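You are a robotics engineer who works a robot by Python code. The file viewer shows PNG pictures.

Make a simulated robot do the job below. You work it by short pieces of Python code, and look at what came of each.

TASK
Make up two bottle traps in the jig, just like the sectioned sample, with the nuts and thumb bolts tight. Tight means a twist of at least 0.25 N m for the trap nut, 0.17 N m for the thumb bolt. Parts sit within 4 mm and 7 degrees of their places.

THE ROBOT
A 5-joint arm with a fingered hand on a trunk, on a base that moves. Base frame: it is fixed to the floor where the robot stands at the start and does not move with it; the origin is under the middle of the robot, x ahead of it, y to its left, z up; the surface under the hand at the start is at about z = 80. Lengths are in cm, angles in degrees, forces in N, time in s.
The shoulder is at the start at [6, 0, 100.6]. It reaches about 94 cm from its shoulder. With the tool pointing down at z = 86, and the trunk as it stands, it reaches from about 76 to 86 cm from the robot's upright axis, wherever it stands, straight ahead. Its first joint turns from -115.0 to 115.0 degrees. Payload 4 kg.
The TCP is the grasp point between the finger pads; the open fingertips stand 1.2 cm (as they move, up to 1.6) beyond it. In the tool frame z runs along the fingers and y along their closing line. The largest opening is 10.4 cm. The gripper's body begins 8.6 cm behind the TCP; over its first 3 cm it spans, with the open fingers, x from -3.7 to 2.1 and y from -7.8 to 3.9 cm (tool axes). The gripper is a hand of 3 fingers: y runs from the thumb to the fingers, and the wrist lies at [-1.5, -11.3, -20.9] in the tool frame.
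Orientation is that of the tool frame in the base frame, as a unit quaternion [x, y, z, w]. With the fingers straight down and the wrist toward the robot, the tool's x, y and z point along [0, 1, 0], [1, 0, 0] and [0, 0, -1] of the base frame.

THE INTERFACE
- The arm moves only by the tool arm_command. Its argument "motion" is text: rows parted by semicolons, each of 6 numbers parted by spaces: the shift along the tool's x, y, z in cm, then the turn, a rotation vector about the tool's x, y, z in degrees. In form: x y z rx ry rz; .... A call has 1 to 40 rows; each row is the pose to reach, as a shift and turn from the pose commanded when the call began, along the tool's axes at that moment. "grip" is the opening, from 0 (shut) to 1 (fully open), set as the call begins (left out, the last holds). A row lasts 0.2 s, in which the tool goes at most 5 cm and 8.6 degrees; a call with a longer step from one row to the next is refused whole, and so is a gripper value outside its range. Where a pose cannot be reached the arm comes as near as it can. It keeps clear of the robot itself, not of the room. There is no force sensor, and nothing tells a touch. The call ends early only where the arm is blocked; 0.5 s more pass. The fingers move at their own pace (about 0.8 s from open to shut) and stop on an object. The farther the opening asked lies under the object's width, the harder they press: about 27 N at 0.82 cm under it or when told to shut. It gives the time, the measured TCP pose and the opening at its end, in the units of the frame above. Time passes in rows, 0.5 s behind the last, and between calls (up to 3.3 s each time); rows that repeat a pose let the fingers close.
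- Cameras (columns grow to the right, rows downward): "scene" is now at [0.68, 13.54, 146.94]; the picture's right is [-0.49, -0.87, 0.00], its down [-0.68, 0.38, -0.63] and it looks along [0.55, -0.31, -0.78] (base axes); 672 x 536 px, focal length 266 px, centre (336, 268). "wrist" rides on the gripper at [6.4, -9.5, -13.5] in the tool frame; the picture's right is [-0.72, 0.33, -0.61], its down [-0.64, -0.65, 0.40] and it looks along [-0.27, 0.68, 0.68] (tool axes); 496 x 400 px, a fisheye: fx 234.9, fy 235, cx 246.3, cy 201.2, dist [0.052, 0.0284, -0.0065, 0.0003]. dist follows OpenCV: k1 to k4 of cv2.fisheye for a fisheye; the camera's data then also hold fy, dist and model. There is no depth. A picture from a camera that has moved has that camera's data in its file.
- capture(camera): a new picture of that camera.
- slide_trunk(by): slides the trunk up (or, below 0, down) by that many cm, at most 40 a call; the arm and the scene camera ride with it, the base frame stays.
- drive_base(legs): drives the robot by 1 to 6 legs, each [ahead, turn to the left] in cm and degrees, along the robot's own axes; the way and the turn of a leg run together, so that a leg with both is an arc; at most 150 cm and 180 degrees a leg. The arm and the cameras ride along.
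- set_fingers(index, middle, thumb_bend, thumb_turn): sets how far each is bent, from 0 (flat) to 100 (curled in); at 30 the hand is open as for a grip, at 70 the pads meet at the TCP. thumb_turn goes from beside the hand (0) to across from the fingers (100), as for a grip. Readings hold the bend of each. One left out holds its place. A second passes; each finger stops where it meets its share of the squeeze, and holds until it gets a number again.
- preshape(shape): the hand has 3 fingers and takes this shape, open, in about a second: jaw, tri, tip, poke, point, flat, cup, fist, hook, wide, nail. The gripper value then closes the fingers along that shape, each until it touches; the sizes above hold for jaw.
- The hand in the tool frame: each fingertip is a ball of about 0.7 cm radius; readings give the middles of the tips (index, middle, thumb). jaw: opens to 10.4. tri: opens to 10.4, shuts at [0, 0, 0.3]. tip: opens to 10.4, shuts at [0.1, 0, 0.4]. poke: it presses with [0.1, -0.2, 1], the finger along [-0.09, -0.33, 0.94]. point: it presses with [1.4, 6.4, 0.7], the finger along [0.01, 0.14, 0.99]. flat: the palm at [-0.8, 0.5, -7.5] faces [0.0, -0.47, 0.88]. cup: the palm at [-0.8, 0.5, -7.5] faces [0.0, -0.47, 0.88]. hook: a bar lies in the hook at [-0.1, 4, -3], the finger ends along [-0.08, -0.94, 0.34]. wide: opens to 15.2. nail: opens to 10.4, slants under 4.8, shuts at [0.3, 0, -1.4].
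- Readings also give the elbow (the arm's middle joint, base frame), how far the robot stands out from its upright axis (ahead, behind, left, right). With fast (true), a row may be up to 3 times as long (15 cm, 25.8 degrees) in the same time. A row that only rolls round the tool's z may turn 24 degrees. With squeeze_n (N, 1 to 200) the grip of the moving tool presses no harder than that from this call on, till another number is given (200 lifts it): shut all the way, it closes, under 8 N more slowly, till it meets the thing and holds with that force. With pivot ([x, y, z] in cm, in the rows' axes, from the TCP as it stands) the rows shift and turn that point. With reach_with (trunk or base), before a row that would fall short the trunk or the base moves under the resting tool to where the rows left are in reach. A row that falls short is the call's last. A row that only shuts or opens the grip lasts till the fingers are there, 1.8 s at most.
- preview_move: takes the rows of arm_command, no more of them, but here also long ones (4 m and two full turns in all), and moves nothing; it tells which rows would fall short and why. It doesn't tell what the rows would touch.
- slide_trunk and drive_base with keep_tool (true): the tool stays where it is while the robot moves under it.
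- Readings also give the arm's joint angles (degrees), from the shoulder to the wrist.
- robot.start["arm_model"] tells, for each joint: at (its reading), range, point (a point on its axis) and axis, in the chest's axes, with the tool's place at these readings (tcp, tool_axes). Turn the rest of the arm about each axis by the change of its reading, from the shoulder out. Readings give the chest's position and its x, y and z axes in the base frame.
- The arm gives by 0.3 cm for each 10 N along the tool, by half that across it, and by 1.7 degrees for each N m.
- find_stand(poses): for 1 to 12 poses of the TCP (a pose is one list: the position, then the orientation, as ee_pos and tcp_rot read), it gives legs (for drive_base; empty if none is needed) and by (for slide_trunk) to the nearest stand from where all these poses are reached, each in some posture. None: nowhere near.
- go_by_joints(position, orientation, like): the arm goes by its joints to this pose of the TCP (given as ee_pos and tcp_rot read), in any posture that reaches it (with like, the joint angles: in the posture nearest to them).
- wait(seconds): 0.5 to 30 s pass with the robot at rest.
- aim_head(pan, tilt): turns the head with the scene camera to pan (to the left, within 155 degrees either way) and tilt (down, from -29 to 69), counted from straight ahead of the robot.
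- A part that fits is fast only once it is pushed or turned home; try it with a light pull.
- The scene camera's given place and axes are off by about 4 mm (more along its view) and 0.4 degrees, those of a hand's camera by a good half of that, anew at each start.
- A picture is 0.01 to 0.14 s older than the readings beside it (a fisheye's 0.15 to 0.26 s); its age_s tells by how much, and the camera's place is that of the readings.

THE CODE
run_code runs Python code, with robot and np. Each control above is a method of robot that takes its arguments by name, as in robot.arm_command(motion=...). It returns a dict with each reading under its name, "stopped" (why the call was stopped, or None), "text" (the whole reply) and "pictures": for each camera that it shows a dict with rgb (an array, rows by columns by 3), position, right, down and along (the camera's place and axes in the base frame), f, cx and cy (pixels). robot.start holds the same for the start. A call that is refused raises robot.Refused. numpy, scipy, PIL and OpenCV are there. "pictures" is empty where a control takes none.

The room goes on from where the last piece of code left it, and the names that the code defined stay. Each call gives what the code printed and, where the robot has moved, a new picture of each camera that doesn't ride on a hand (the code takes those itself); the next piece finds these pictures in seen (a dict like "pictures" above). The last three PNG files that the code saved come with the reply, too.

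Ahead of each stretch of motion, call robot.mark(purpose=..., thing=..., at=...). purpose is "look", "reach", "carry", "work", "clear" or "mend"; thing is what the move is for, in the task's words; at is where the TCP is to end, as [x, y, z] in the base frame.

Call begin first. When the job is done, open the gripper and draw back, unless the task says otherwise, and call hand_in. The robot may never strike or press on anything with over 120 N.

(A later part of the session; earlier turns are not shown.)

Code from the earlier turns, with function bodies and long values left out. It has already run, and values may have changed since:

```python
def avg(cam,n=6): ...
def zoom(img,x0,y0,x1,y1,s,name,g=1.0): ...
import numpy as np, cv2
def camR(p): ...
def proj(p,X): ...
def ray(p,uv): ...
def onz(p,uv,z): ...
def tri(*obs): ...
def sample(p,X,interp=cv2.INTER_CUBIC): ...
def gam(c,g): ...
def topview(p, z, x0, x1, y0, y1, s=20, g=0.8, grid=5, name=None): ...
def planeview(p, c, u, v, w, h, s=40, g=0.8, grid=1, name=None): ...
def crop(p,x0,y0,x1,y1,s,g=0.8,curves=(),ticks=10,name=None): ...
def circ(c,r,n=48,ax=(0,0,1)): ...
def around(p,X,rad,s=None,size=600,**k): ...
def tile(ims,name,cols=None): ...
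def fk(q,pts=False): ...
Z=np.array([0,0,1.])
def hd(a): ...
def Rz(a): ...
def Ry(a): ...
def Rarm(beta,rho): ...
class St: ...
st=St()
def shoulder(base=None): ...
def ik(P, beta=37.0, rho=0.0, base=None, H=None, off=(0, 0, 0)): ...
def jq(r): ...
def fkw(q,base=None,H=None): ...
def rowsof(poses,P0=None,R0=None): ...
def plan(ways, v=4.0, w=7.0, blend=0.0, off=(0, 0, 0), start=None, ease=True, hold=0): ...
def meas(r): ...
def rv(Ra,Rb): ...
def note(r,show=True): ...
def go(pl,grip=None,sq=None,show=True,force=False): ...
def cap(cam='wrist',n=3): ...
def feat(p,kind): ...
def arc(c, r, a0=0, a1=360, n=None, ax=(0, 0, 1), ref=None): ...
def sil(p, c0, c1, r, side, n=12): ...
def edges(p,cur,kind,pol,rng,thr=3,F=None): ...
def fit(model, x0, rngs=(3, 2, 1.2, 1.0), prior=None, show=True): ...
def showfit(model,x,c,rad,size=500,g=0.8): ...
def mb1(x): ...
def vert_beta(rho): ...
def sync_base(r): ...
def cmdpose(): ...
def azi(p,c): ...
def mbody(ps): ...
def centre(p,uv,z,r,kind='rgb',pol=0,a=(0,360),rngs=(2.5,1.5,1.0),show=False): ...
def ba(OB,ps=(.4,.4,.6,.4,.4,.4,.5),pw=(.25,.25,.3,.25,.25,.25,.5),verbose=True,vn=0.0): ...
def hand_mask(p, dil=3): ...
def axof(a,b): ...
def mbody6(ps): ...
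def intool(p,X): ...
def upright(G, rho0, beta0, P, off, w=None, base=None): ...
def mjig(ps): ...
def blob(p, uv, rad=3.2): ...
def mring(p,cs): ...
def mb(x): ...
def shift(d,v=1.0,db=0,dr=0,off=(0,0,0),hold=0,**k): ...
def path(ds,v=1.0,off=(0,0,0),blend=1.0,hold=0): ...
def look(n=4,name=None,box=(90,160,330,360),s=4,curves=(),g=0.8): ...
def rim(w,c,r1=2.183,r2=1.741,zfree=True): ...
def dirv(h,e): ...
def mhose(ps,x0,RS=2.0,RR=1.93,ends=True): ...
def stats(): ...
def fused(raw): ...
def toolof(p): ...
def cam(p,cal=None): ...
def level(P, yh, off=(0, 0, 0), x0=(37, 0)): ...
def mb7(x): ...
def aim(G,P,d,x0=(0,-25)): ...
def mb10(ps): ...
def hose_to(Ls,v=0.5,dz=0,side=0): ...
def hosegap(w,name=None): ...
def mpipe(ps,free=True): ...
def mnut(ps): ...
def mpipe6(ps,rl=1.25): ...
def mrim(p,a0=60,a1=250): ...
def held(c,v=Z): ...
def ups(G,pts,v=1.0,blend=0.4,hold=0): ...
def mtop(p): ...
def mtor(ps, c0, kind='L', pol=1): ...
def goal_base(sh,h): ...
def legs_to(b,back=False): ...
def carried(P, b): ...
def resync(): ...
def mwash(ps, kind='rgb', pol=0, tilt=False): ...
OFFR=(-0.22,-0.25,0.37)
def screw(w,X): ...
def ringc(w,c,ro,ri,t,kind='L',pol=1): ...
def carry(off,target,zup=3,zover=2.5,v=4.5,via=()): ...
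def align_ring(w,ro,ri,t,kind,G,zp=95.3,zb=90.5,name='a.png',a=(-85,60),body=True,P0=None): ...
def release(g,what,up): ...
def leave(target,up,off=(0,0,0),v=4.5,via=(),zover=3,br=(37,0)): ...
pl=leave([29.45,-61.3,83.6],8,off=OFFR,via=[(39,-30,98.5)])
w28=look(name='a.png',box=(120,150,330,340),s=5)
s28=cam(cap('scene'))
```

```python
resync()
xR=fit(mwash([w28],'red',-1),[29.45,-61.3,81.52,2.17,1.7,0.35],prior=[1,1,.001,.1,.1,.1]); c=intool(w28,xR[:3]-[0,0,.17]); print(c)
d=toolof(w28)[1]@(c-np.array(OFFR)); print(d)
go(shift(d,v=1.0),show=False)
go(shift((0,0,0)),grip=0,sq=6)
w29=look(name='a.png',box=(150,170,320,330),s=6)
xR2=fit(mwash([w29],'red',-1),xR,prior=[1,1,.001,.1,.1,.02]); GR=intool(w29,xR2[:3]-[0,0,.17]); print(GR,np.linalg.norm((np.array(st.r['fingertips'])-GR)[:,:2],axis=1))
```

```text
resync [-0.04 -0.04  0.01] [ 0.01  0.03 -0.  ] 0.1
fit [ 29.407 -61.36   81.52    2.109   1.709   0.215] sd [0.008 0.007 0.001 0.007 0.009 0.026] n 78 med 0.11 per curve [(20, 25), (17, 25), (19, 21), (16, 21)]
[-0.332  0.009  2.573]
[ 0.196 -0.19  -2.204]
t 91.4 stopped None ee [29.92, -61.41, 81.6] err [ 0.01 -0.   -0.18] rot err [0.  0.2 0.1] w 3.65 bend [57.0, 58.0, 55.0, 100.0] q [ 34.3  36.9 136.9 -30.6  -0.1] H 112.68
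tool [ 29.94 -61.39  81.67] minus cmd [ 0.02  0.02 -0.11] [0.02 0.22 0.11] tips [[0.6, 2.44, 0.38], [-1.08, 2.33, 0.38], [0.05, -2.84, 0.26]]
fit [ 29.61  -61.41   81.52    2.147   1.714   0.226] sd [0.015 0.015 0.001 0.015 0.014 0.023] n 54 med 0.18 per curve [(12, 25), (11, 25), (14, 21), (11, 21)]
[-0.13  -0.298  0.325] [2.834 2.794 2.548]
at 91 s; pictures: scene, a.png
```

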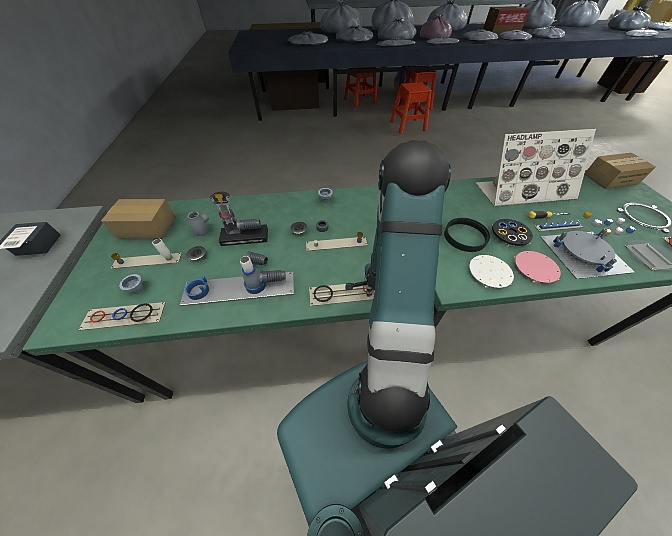

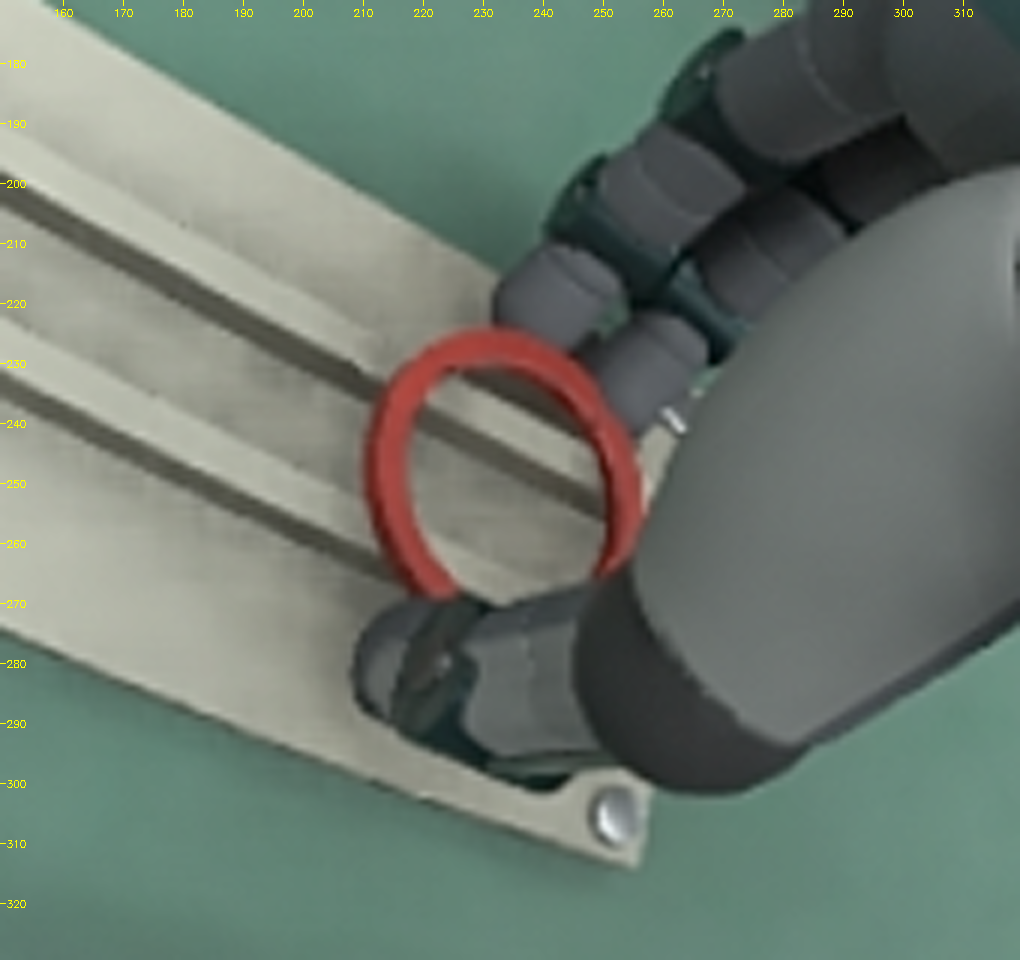

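```python
robot.mark(purpose='carry',thing='red washer',at=[41.6,-22.3,91.6])
xR2=fit(mwash([w29],'red',-1),[29.7,-61.5,81.4,2.16,1.71,0.25],prior=[1,1,.001,.1,.1,.02]); GR=intool(w29,xR2[:3]-[0,0,.125]); print(GR,np.linalg.norm((np.array(st.r['fingertips'])-GR)[:,:2],axis=1))
PT2=np.array([41.6,-22.52,95.3])
go(carry(GR,PT2+[0.05,0,0.8]))
w30=look()
cr,v,xp=align_ring(w30,xR2[3],xR2[4],0.25,('red',-1),GR,body=False)
print(np.linalg.norm((np.array(st.r['fingertips'])-intool(w30,cr))[:,:2],axis=1))
```

```text
fit [ 29.664 -61.51   81.4     2.163   1.746   0.259] sd [0.014 0.014 0.001 0.014 0.013 0.02 ] n 55 med 0.17 per curve [(12, 25), (12, 25), (14, 21), (11, 21)]
[-0.205 -0.212  0.4  ] [2.771 2.688 2.64 ]
t 94.9 stopped None ee [41.8, -22.24, 96.44] err [ 0.04  0.   -0.06] rot err [ 0.3 -0.  -0.3] w 3.48 bend [58.0, 58.0, 56.0, 100.0] q [-10.9  29.  107.7   6.3   0.3] H 112.68
tool [ 41.82 -22.21  96.43] minus cmd [ 0.06  0.03 -0.07] [ 0.2   0.01 -0.25] tips [[0.55, 2.28, 0.4], [-1.08, 2.33, 0.38], [-0.09, -2.83, 0.33]]
fit [ 41.818 -22.394  96.154   2.165   1.722   0.253  -2.645  -0.65 ] sd [0.022 0.012 0.025 0.009 0.014 0.009 0.695 0.528] n 61 med 0.17 per curve [(12, 25), (14, 25), (15, 21), (12, 21)]
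fit [ 41.572 -22.53 ] sd [0.008 0.014] n 50 med 0.2 per curve [(18, 24), (19, 24), (11, 12)]
ring [ 41.82  -22.399  96.03 ] in tool [-0.172 -0.076  0.401] pipe-ring [-0.248 -0.13 ]
[2.464 2.572 2.755]
at 95 s; pictures: scene, a.png
```

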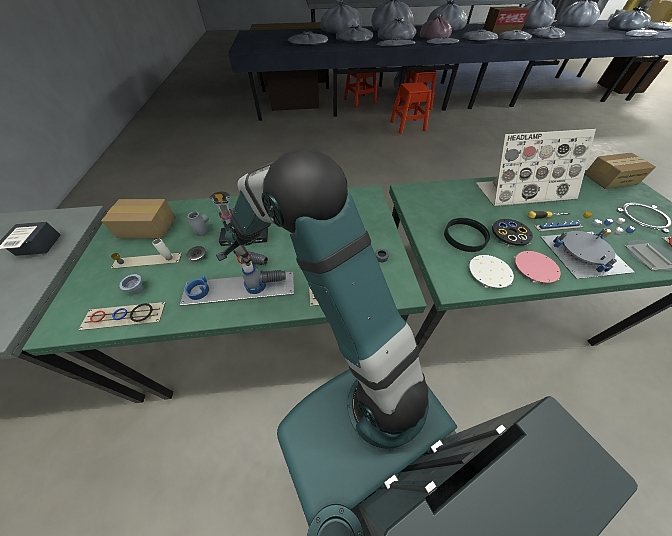

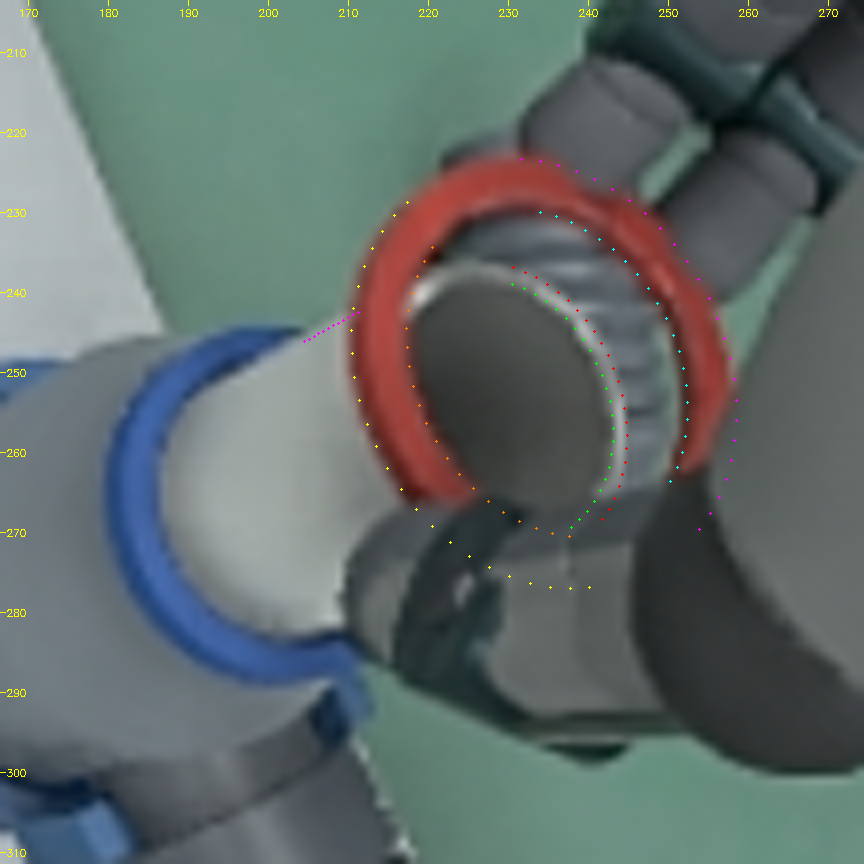

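```python
go(path([(-0.21,-0.11,-0.2,0.4),(-0.21,-0.11,-1.5,0.4)],blend=0.1))
w31=look(name='a.png',box=(150,170,320,330),s=6)
```

```text
t 96.5 stopped None ee [41.6, -22.27, 95.01] err [0.05 0.08 0.01] rot err [ 0.3 -0.  -0.3] w 3.44 bend [57.0, 58.0, 55.0, 100.0] q [-10.9  30.2 108.7   4.    0.3] H 112.68
tool [ 41.61 -22.27  95.  ] minus cmd [ 0.07  0.09 -0.  ] [ 0.2  -0.02 -0.27] tips [[0.55, 2.28, 0.4], [-1.08, 2.33, 0.38], [-0.02, -2.82, 0.34]]
at 97 s; pictures: scene, a.png
```

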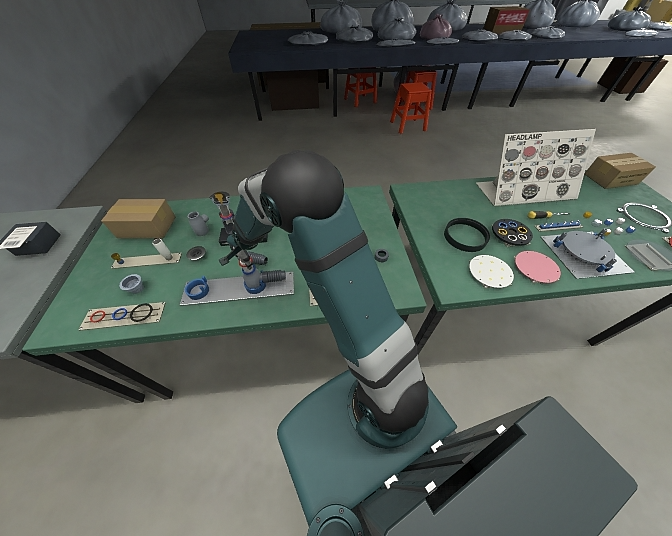

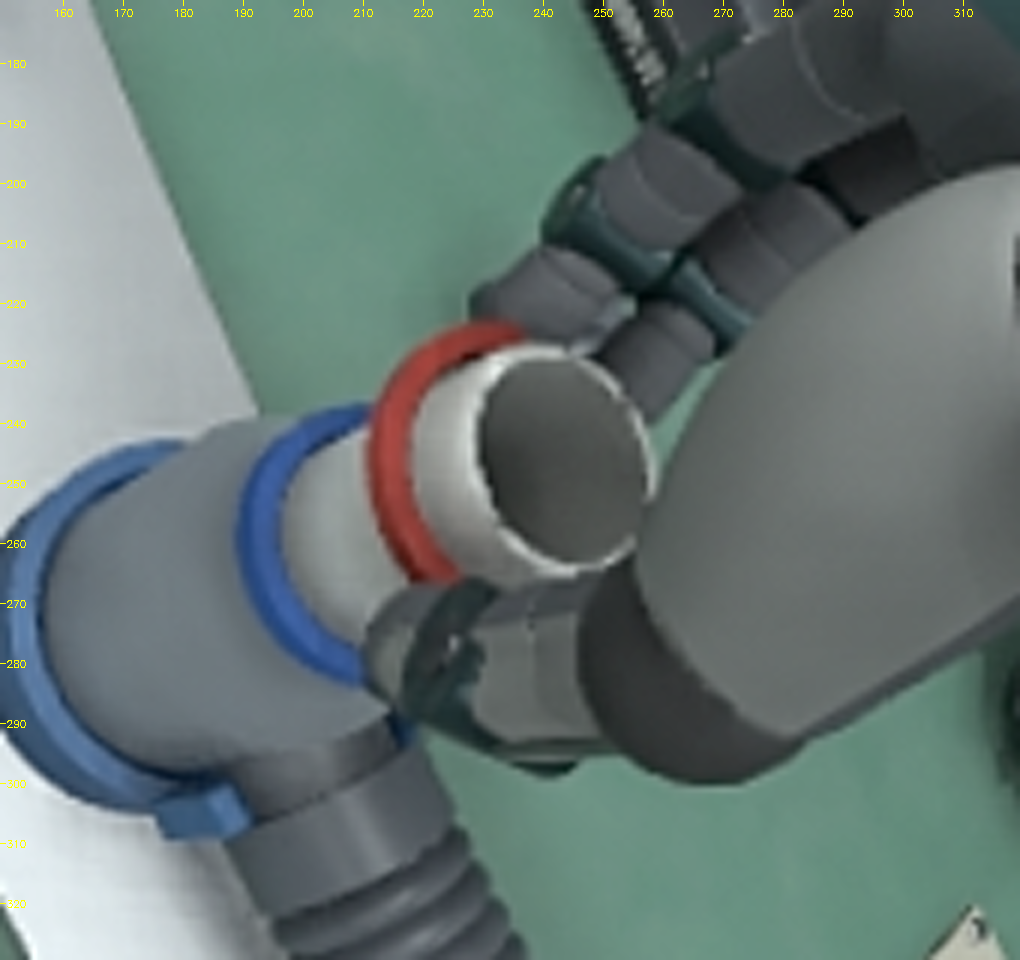

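```python
go(shift((-0.04,-0.04,-3.15),v=0.9))
release(0.68,'red washer',7)
w32=look(name='b.png',box=(150,170,320,330),s=5)
robot.mark(purpose='reach',thing='trap nut',at=[43.3,-71.6,81.5])
OFFN=(-0.22,-0.22,0.37)
pl=leave([42.95,-71.6,85.0],7.5,off=OFFN,via=[(42,-30,98.5)]); go(pl)
w33=look(name='a.png',box=(120,150,330,340),s=5); s33=cam(cap('scene')); around(s33,[41.6,-22.6,90],9,name='c.png')
```

```text
t 97.9 stopped None ee [41.53, -22.31, 91.77] err [ 0.02  0.08 -0.08] rot err [ 0.3 -0.  -0.3] w 3.44 bend [57.0, 58.0, 55.0, 100.0] q [-11.   33.9 109.    0.    0.3] H 112.68
tool [ 41.51 -22.3   91.81] minus cmd [ 0.    0.09 -0.04] [ 0.22 -0.02 -0.2 ] tips [[0.59, 4.32, 0.34], [-1.07, 4.16, 0.37], [0.01, -4.47, 0.22]]
t 103.1 stopped None ee [43.41, -71.61, 85.41] err [ 0.17 -0.12  0.04] rot err [0.1 0.2 0. ] w 7.21 bend [42.0, 43.0, 43.0, 99.0] q [ 39.1  43.  106.6  -6.3   0. ] H 112.68
tool [ 43.35 -71.5   85.34] minus cmd [ 0.11 -0.   -0.03] [0.13 0.19 0.04] tips [[0.59, 4.32, 0.34], [-1.07, 4.16, 0.37], [0.01, -4.47, 0.22]]
at 103 s; pictures: scene, b.png, a.png, c.png
```

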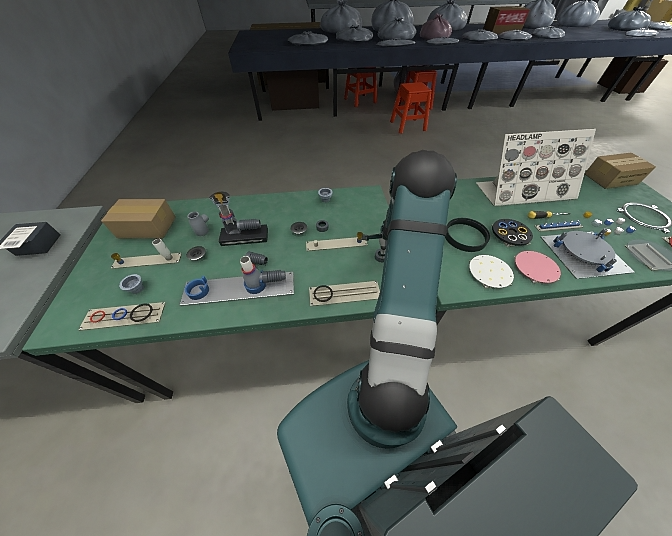

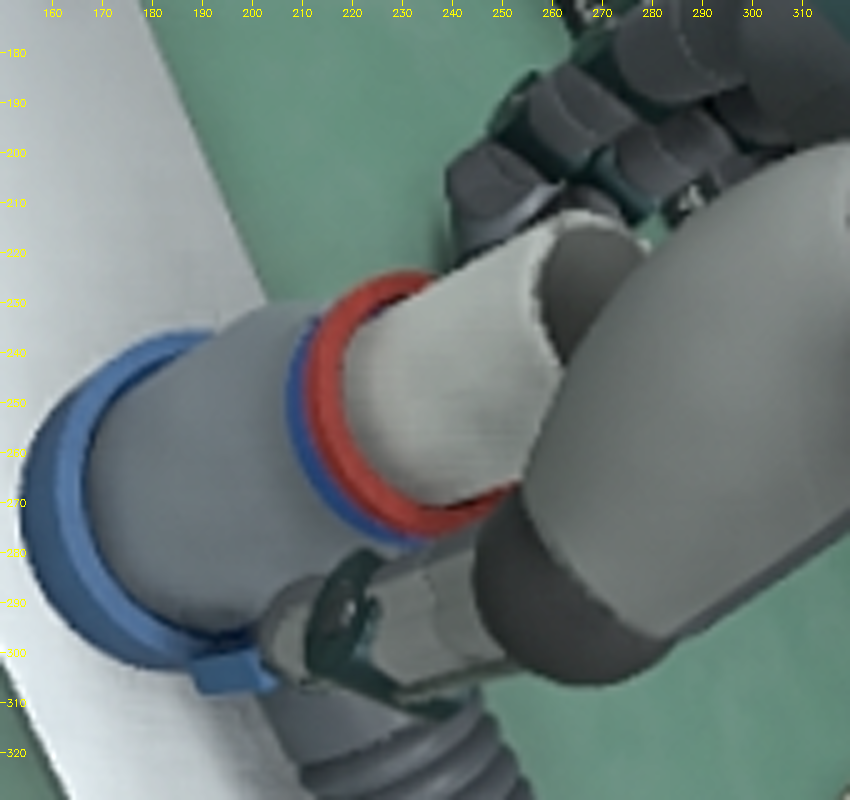

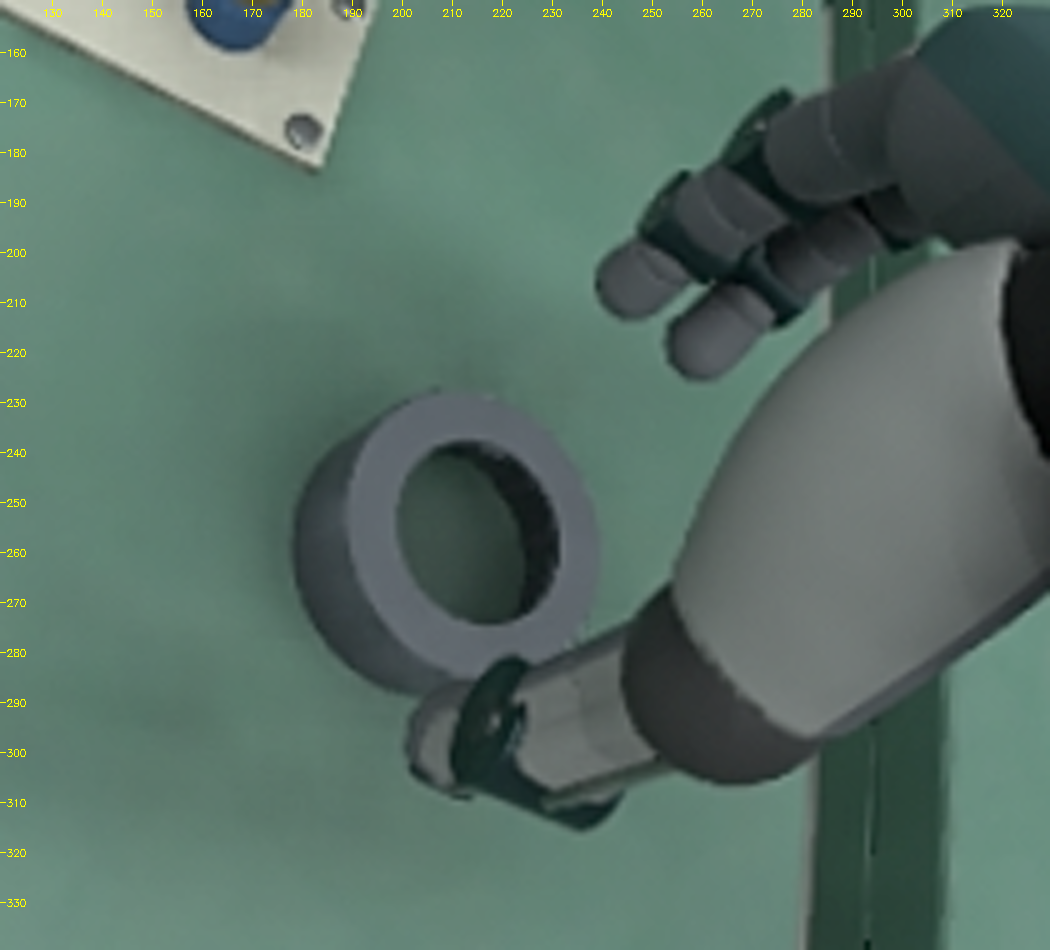

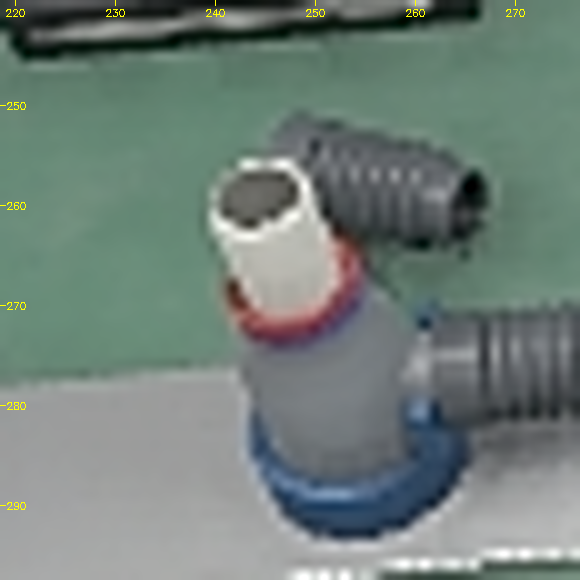

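```python
def mnut1(w,tilt=False):
    def m(x):
        c=np.array(x[:3]); az=azi(w,c); v=axof(x[6],x[7])[:,2] if tilt else Z
        return [(w,arc(c,x[3],az-80,az+80,ax=v),'rgb',0),(w,arc(c,x[4],ax=v),'L',1),(w,arc(c,x[3],az+120,az+240,ax=v),'L',-1),(w,arc(c-v*x[5],x[3],az+110,az+250,ax=v),'rgb',0)]
    return m
c=onz(w33,(215,256),82.3)[0]
xN=fit(mnut1(w33),[*c,2.62,1.67,2.32],prior=[1,1,.001,.1,.1,.1]); c=intool(w33,xN[:3]-[0,0,1.1]); print(c)
d=toolof(w33)[1]@(c-np.array(OFFN)); print(d)
go(shift(d,v=1.5),show=False)
go(shift((0,0,0)),grip=0,sq=10)
w34=look()
xN2=fit(mnut1(w34),xN,prior=[1,1,.001,.1,.1,.1],rngs=(4,3,2,1.2,1)); GN=intool(w34,xN2[:3]); print(GN,np.linalg.norm((np.array(st.r['fingertips'])-GN)[:,:2],axis=1))
tile(showfit(mnut1(w34),xN2,xN2[:3],4,size=800),'a.png')
```

```text
fit [ 43.275 -71.363  82.3     2.555   1.648   2.351] sd [0.003 0.003 0.001 0.003 0.002 0.014] n 121 med 0.1 per curve [(19, 26), (60, 60), (17, 20), (19, 23)]
[ 0.087 -0.111  4.142]
[ 0.216  0.24  -3.772]
t 105.8 stopped None ee [43.39, -71.12, 81.55] err [-0.07  0.13 -0.05] rot err [ 0.3 -0.1 -0.2] w 5.01 bend [53.0, 52.0, 49.0, 100.0] q [ 38.8  48.1 105.1 -10.1   0.3] H 112.68
tool [ 43.49 -71.2   81.6 ] minus cmd [ 0.03  0.06 -0.  ] [ 0.21  0.04 -0.15] tips [[0.56, 2.85, 0.43], [-1.12, 3.02, 0.26], [-0.03, -3.61, 0.31]]
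fit [ 43.216 -71.373  82.3     2.603   1.67    2.329] sd [0.004 0.005 0.001 0.005 0.004 0.013] n 77 med 0.1 per curve [(10, 26), (34, 60), (13, 20), (14, 23)]
[-0.275 -0.178 -0.703] [3.141 3.308 3.441]
at 106 s; pictures: scene, a.png
```

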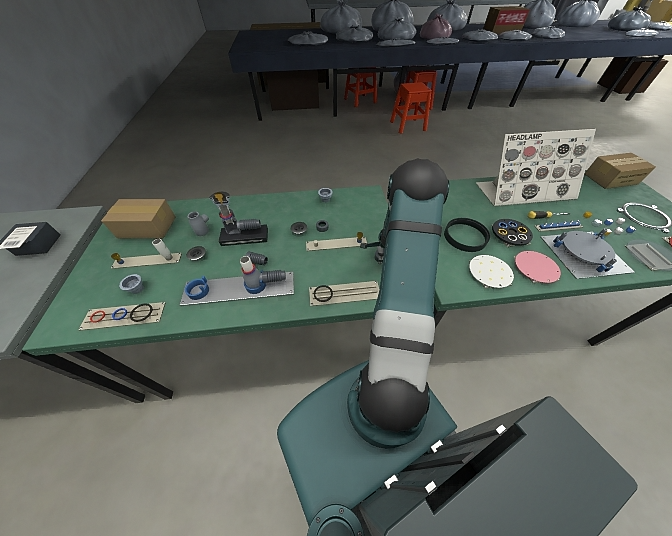

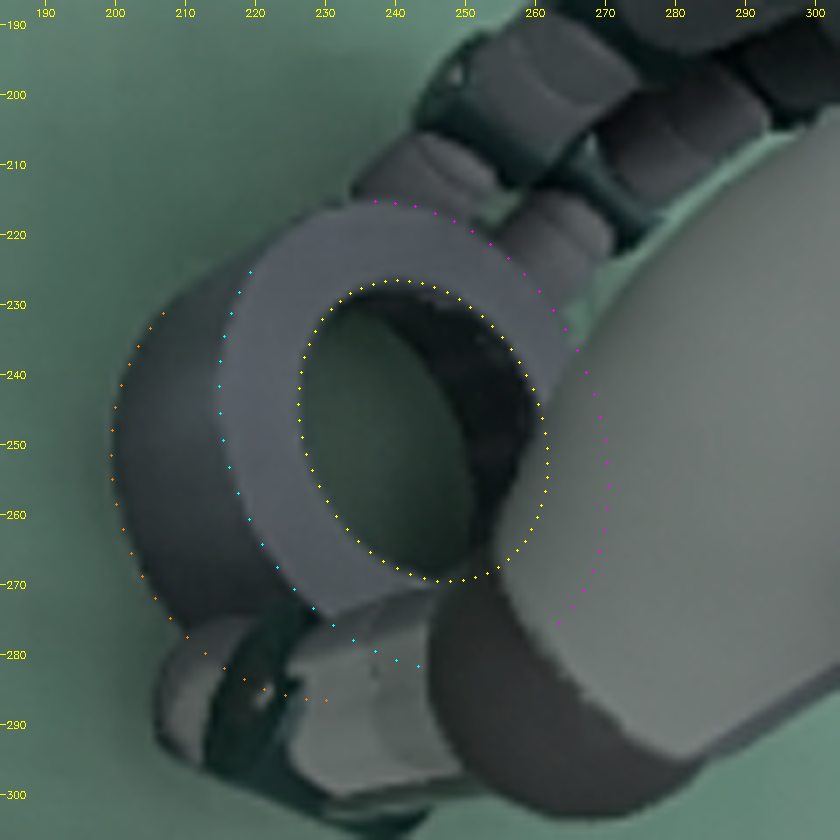

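```python
robot.mark(purpose='carry',thing='trap nut',at=[41.7,-22.3,91.9])
go(carry(GN,PT2+[0,0,1.15],zover=3.5))
w35=look(name='a.png',box=(150,170,320,330),s=6,g=0.7)
```

```text
t 109.9 stopped None ee [41.71, -22.13, 95.68] err [ 0.07  0.07 -0.07] rot err [ 0.  -0.2  0. ] w 4.52 bend [54.0, 53.0, 53.0, 100.0] q [-11.   29.5 108.2   5.1   0.1] H 112.68
tool [ 41.7  -22.12  95.74] minus cmd [ 0.06  0.07 -0.  ] [ 0.11 -0.17 -0.01] tips [[0.6, 2.77, 0.45], [-1.14, 2.9, 0.41], [0.0, -3.27, 0.34]]
at 110 s; pictures: scene, a.png
```

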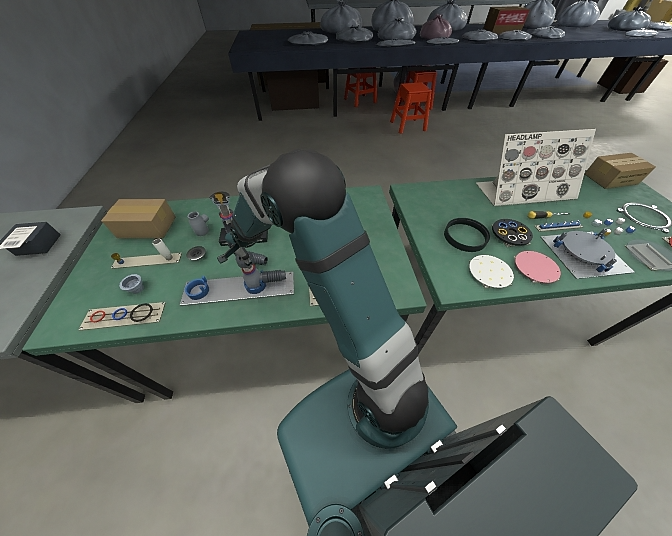

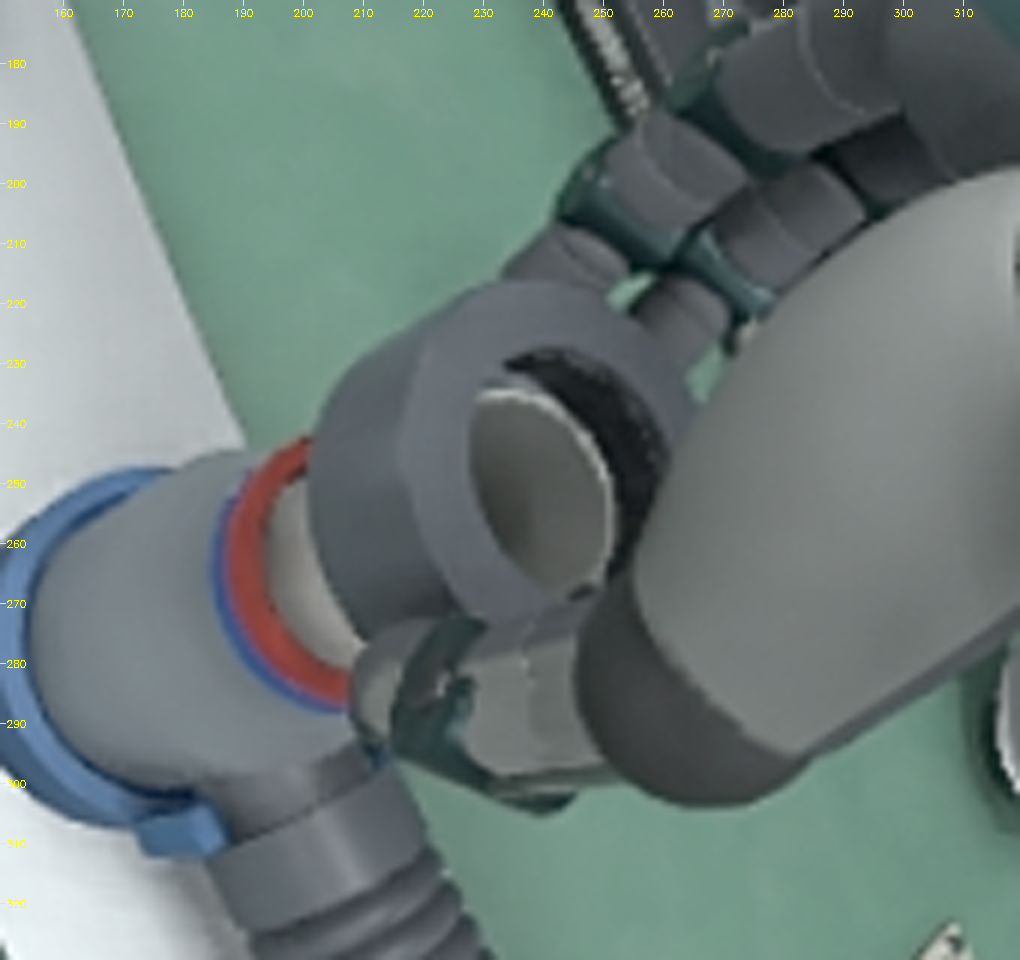

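```python
def align_nut(w,G,P0,zp=95.3,name='a.png'):
    Pt,Rt=toolof(w); c=Pt+Rt@G
    def m(x):
        c=np.array(x[:3]); az=azi(w,c); v=axof(x[3],x[4])[:,2]
        return [(w,arc(c,2.603,az-80,az+110,ax=v),'rgb',0),(w,arc(c,1.67,az-80,az+40,ax=v),'L',1),(w,arc(c,1.67,az+120,az+240,ax=v),'rgb',0),(w,arc(c,2.603,az+140,az+240,ax=v),'L',-1),(w,arc(c-v*2.33,2.603,az+110,az+250,ax=v),'rgb',0),(w,sil(w,c-v*.3,c-v*2,2.603,-1),'rgb',0)]
    x=fit(m,[*c,0,0],prior=[1,1,.1,3,3],rngs=(4,3,2,1.2,1))
    def mp(y):
        az=azi(w,y); return [(w,arc([y[0],y[1],zp],1.371,az-70,az+75,n=24),'L',1),(w,arc([y[0],y[1],zp],1.555,az-70,az+60,n=24),'L',-1)]
    xp=fit(mp,P0[:2],prior=[1,1])
    around(w,[xp[0],xp[1],zp-.5],4,size=900,name=name,curves=[k[1][0] for k in m(x)+mp(xp)],g=0.7)
    print('nut in tool',intool(w,x[:3]),'pipe-nut',(xp-x[:2]).round(3),np.linalg.norm((np.array(st.r['fingertips'])-intool(w,x[:3]))[:,:2],axis=1))
    return x[:3],axof(x[3],x[4])[:,2],xp
cn,vn,xp=align_nut(w35,GN,PT2)
```

```text
fit [ 41.821 -22.534  96.306   1.651   0.523] sd [0.037 0.008 0.048 0.373 0.19 ] n 54 med 0.13 per curve [(12, 31), (4, 20), (14, 20), (6, 16), (13, 23), (0, 12)]
fit [ 41.68 -22.55] sd [0.004 0.007] n 36 med 0.1 per curve [(20, 24), (14, 24)]
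nut in tool [-0.421 -0.067 -0.564] pipe-nut [-0.14  -0.016] [3.015 3.053 3.231]
at 110 s; pictures: a.png
```

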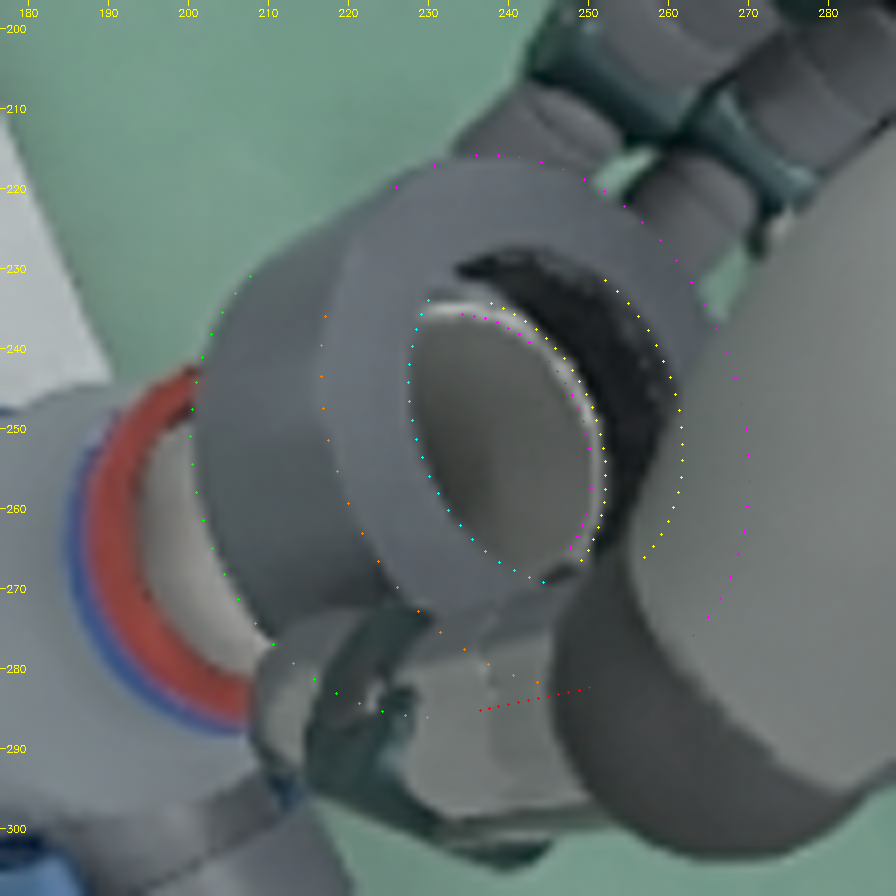

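```python
cn2=cn+[-0.06,0.0,0.08]; GNh=held(cn2,vn)
A=xp.copy()
go(ups(GNh,[(*A,96.1,0.4),(*A,94.9,0.5),(A[0]-0.03,A[1]-0.03,93.9,0.6)],blend=0.1))
w36=look(name='a.png',box=(150,170,320,330),s=6,g=0.7)
```

```text
t 111.6 stopped None ee [41.53, -22.37, 93.16] err [ 0.   -0.11 -0.09] rot err [-0.   0.1  0. ] w 4.51 bend [54.0, 53.0, 53.0, 100.0] q [-11.2  32.4 108.5   2.3  -2.9] H 112.68
tool [ 41.53 -22.27  93.14] minus cmd [ 0.   -0.   -0.11] [-0.02  0.    0.02] tips [[0.6, 2.77, 0.45], [-1.14, 2.9, 0.41], [0.0, -3.27, 0.34]]
at 112 s; pictures: scene, a.png
```

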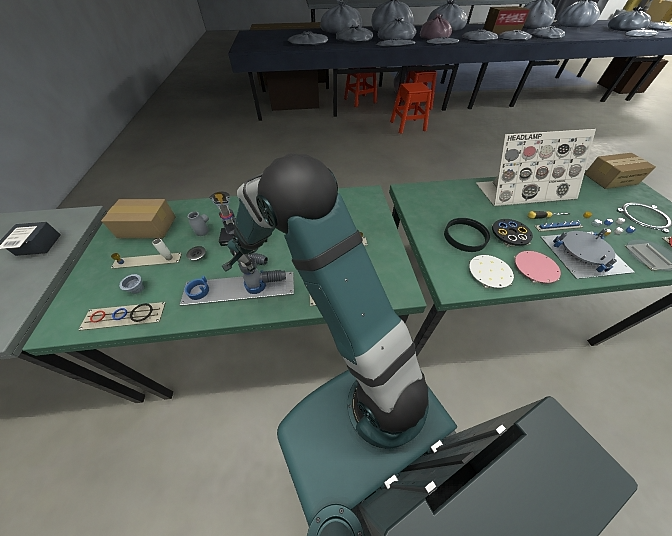

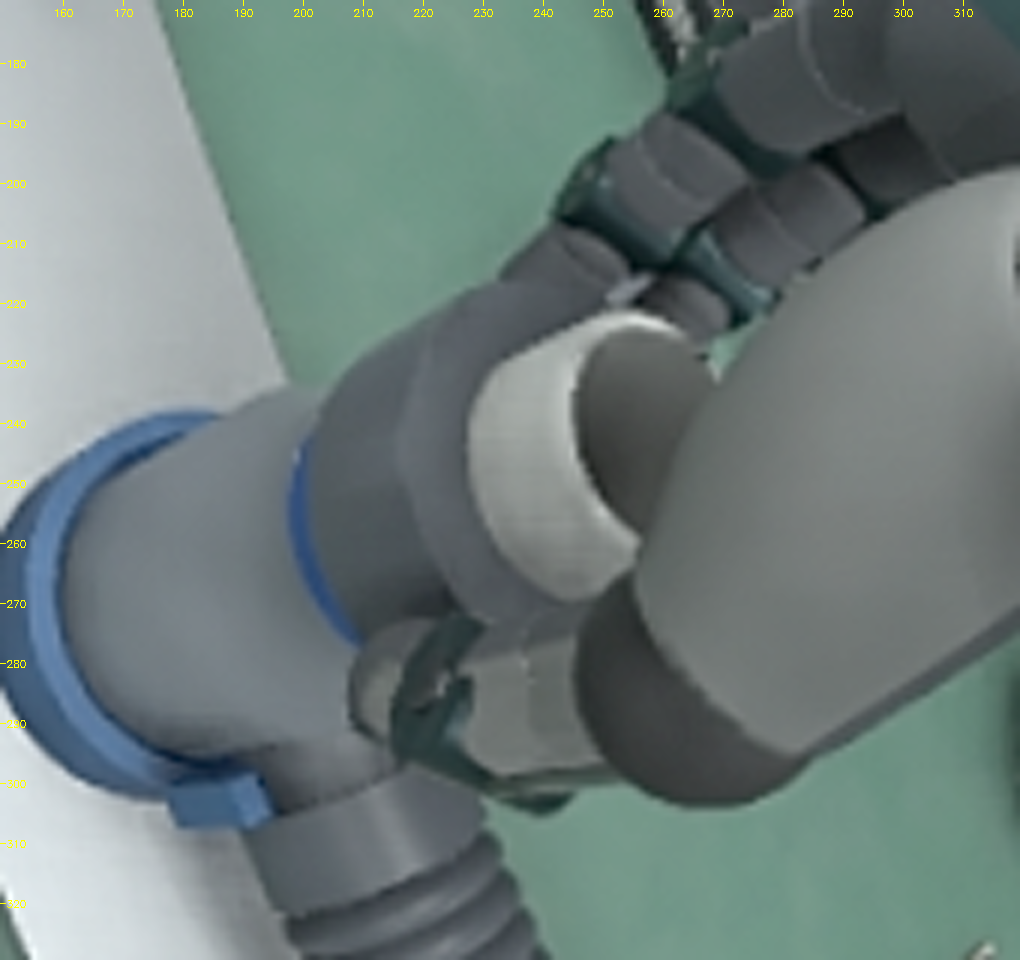

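```python
go(shift((-0.03,-0.02,-1.3),v=0.4))
w37=look(name='a.png',box=(150,170,320,330),s=6,g=0.7)
def nutfit(w,c,name=None,zs=.3,xy=1):
    def m(x):
        c=np.array(x[:3]); az=azi(w,c); v=axof(x[3],x[4])[:,2]
        return [(w,arc(c,1.67,az+110,az+240,ax=v),'L',-1),(w,arc(c,2.603,az+130,az+240,ax=v),'L',-1),(w,arc(c-v*2.33,2.603,az+110,az+250,ax=v),'L',1),(w,sil(w,c-v*.3,c-v*2,2.603,1),'rgb',0),(w,arc(c,2.603,az+60,az+105,ax=v),'rgb',0)]
    x=fit(m,[*c,0,0],prior=[xy,xy,zs,2,2],rngs=(4,3,2,1.2,1))
    if name: around(w,x[:3]-Z,4.5,size=800,name=name,curves=[k[1][0] for k in m(x)],g=0.7)
    return x
for w in (w36,w37):
    Pt,Rt=toolof(w); x=nutfit(w,Pt+Rt@[-0.38,-0.14,-0.66],'b.png',zs=.05); print(intool(w,x[:3]))
```

```text
t 113.0 stopped None ee [41.44, -22.26, 92.15] err [-0.06  0.02  0.2 ] rot err [ 0.2 -0.2 -0. ] w 4.53 bend [54.0, 53.0, 53.0, 100.0] q [-11.2  33.7 108.7   0.5  -2.8] H 112.69
tool [ 41.51 -22.23  92.05] minus cmd [0.01 0.05 0.1 ] [ 0.13 -0.24 -0.01] tips [[0.6, 2.77, 0.45], [-1.14, 2.9, 0.41], [0.07, -3.3, 0.29]]
fit [ 41.607 -22.626  93.811   0.793  -0.726] sd [0.034 0.007 0.037 0.327 0.654] n 53 med 0.16 per curve [(16, 21), (8, 18), (7, 23), (12, 12), (5, 7)]
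[-0.373 -0.102 -0.66 ]
fit [ 41.557 -22.612  92.749   2.15   -1.308] sd [0.042 0.01  0.058 0.445 0.376] n 59 med 0.18 per curve [(15, 21), (9, 18), (13, 23), (12, 12), (5, 7)]
[-0.382 -0.132 -0.69 ]
at 113 s; pictures: scene, a.png, b.png
```

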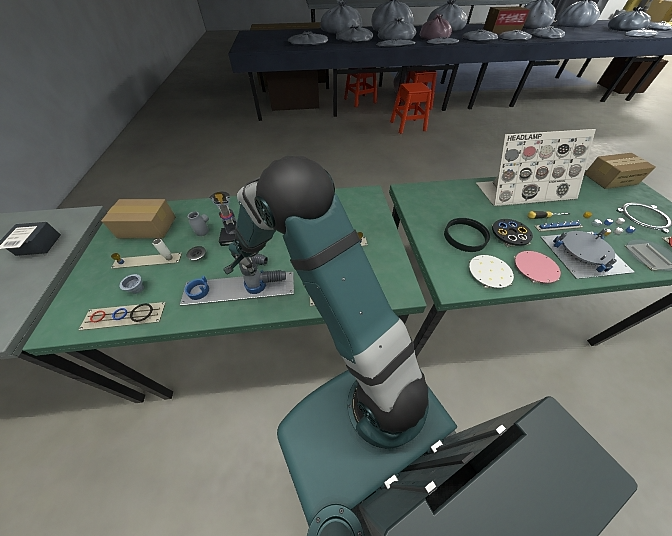

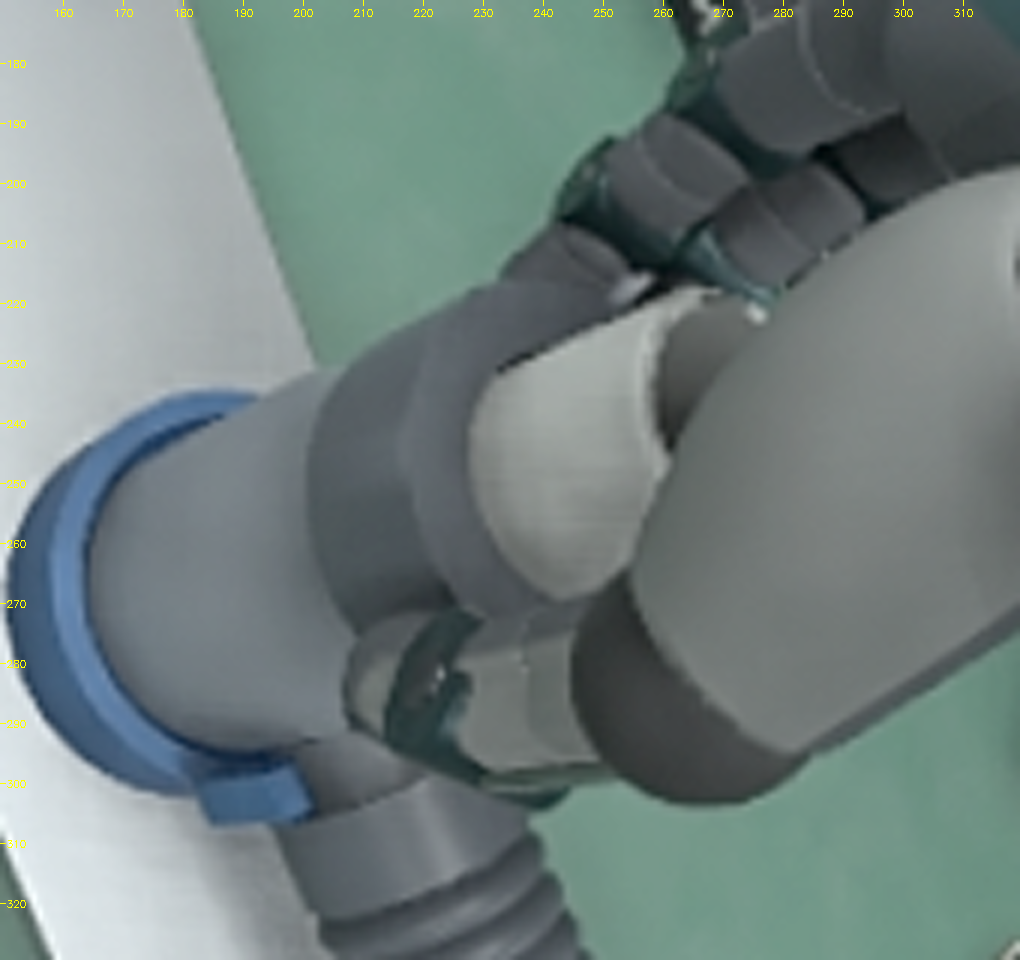

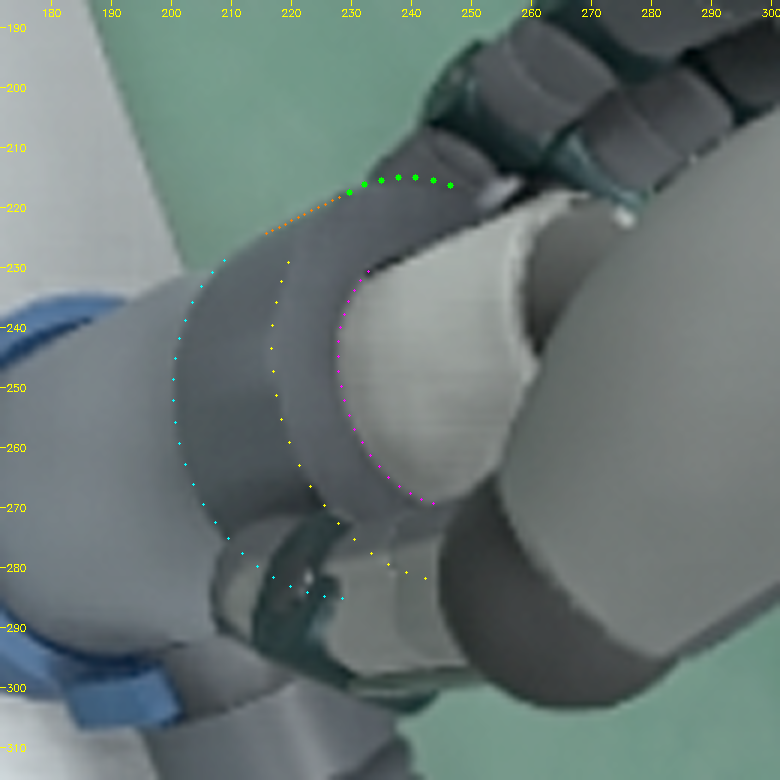

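```python
robot.mark(purpose='reach',thing='trap nut',at=[41.6,-22.4,92])
go(shift((0,0,0.1)),grip=0.68,show=False)
w38=look(name='b.png',box=(150,170,320,330),s=5,g=0.7); x38=nutfit(w38,[41.56,-22.6,92.75],zs=.3)
go(shift((0,0,6),v=2.5))
r=robot.preshape(shape='tip'); note(r); print(r['fingertips'])
w39=look(name='a.png',box=(120,130,400,380),s=4,g=0.7)
```

```text
tool [ 41.48 -22.26  91.96] minus cmd [-0.02  0.02 -0.09] [ 0.05 -0.04  0.05] tips [[0.64, 4.21, 0.42], [-1.07, 4.23, 0.44], [-0.07, -4.4, 0.26]]
fit [ 41.496 -22.501  92.878   1.108  -0.54 ] sd [0.065 0.01  0.095 0.47  0.402] n 71 med 0.21 per curve [(18, 21), (12, 18), (17, 23), (12, 12), (7, 7)]
t 115.4 stopped None ee [41.41, -22.36, 98.03] err [-0.09 -0.08 -0.02] rot err [ 0. -0. -0.] w 6.95 bend [43.0, 43.0, 43.0, 99.0] q [-11.2  26.9 107.9   8.3  -2.9] H 112.68
t 116.3 stopped None ee [41.42, -22.36, 98.0] err [-0.08 -0.08 -0.05] rot err [ 0. -0. -0.] w 9.2 bend [31.0, 90.0, 34.0, 97.0] q [-11.2  26.9 107.9   8.3  -2.9] H 112.68
[[0.07, 5.89, 0.2], [-0.91, -0.42, -4.27], [0.07, -5.96, 0.2]]
tool [ 41.45 -22.34  97.93] minus cmd [-0.05 -0.05 -0.12] [-0.02 -0.07  0.02] tips [[0.07, 5.89, 0.2], [-0.91, -0.42, -4.27], [0.07, -5.96, 0.2]]
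at 119 s; pictures: scene, b.png, a.png
```

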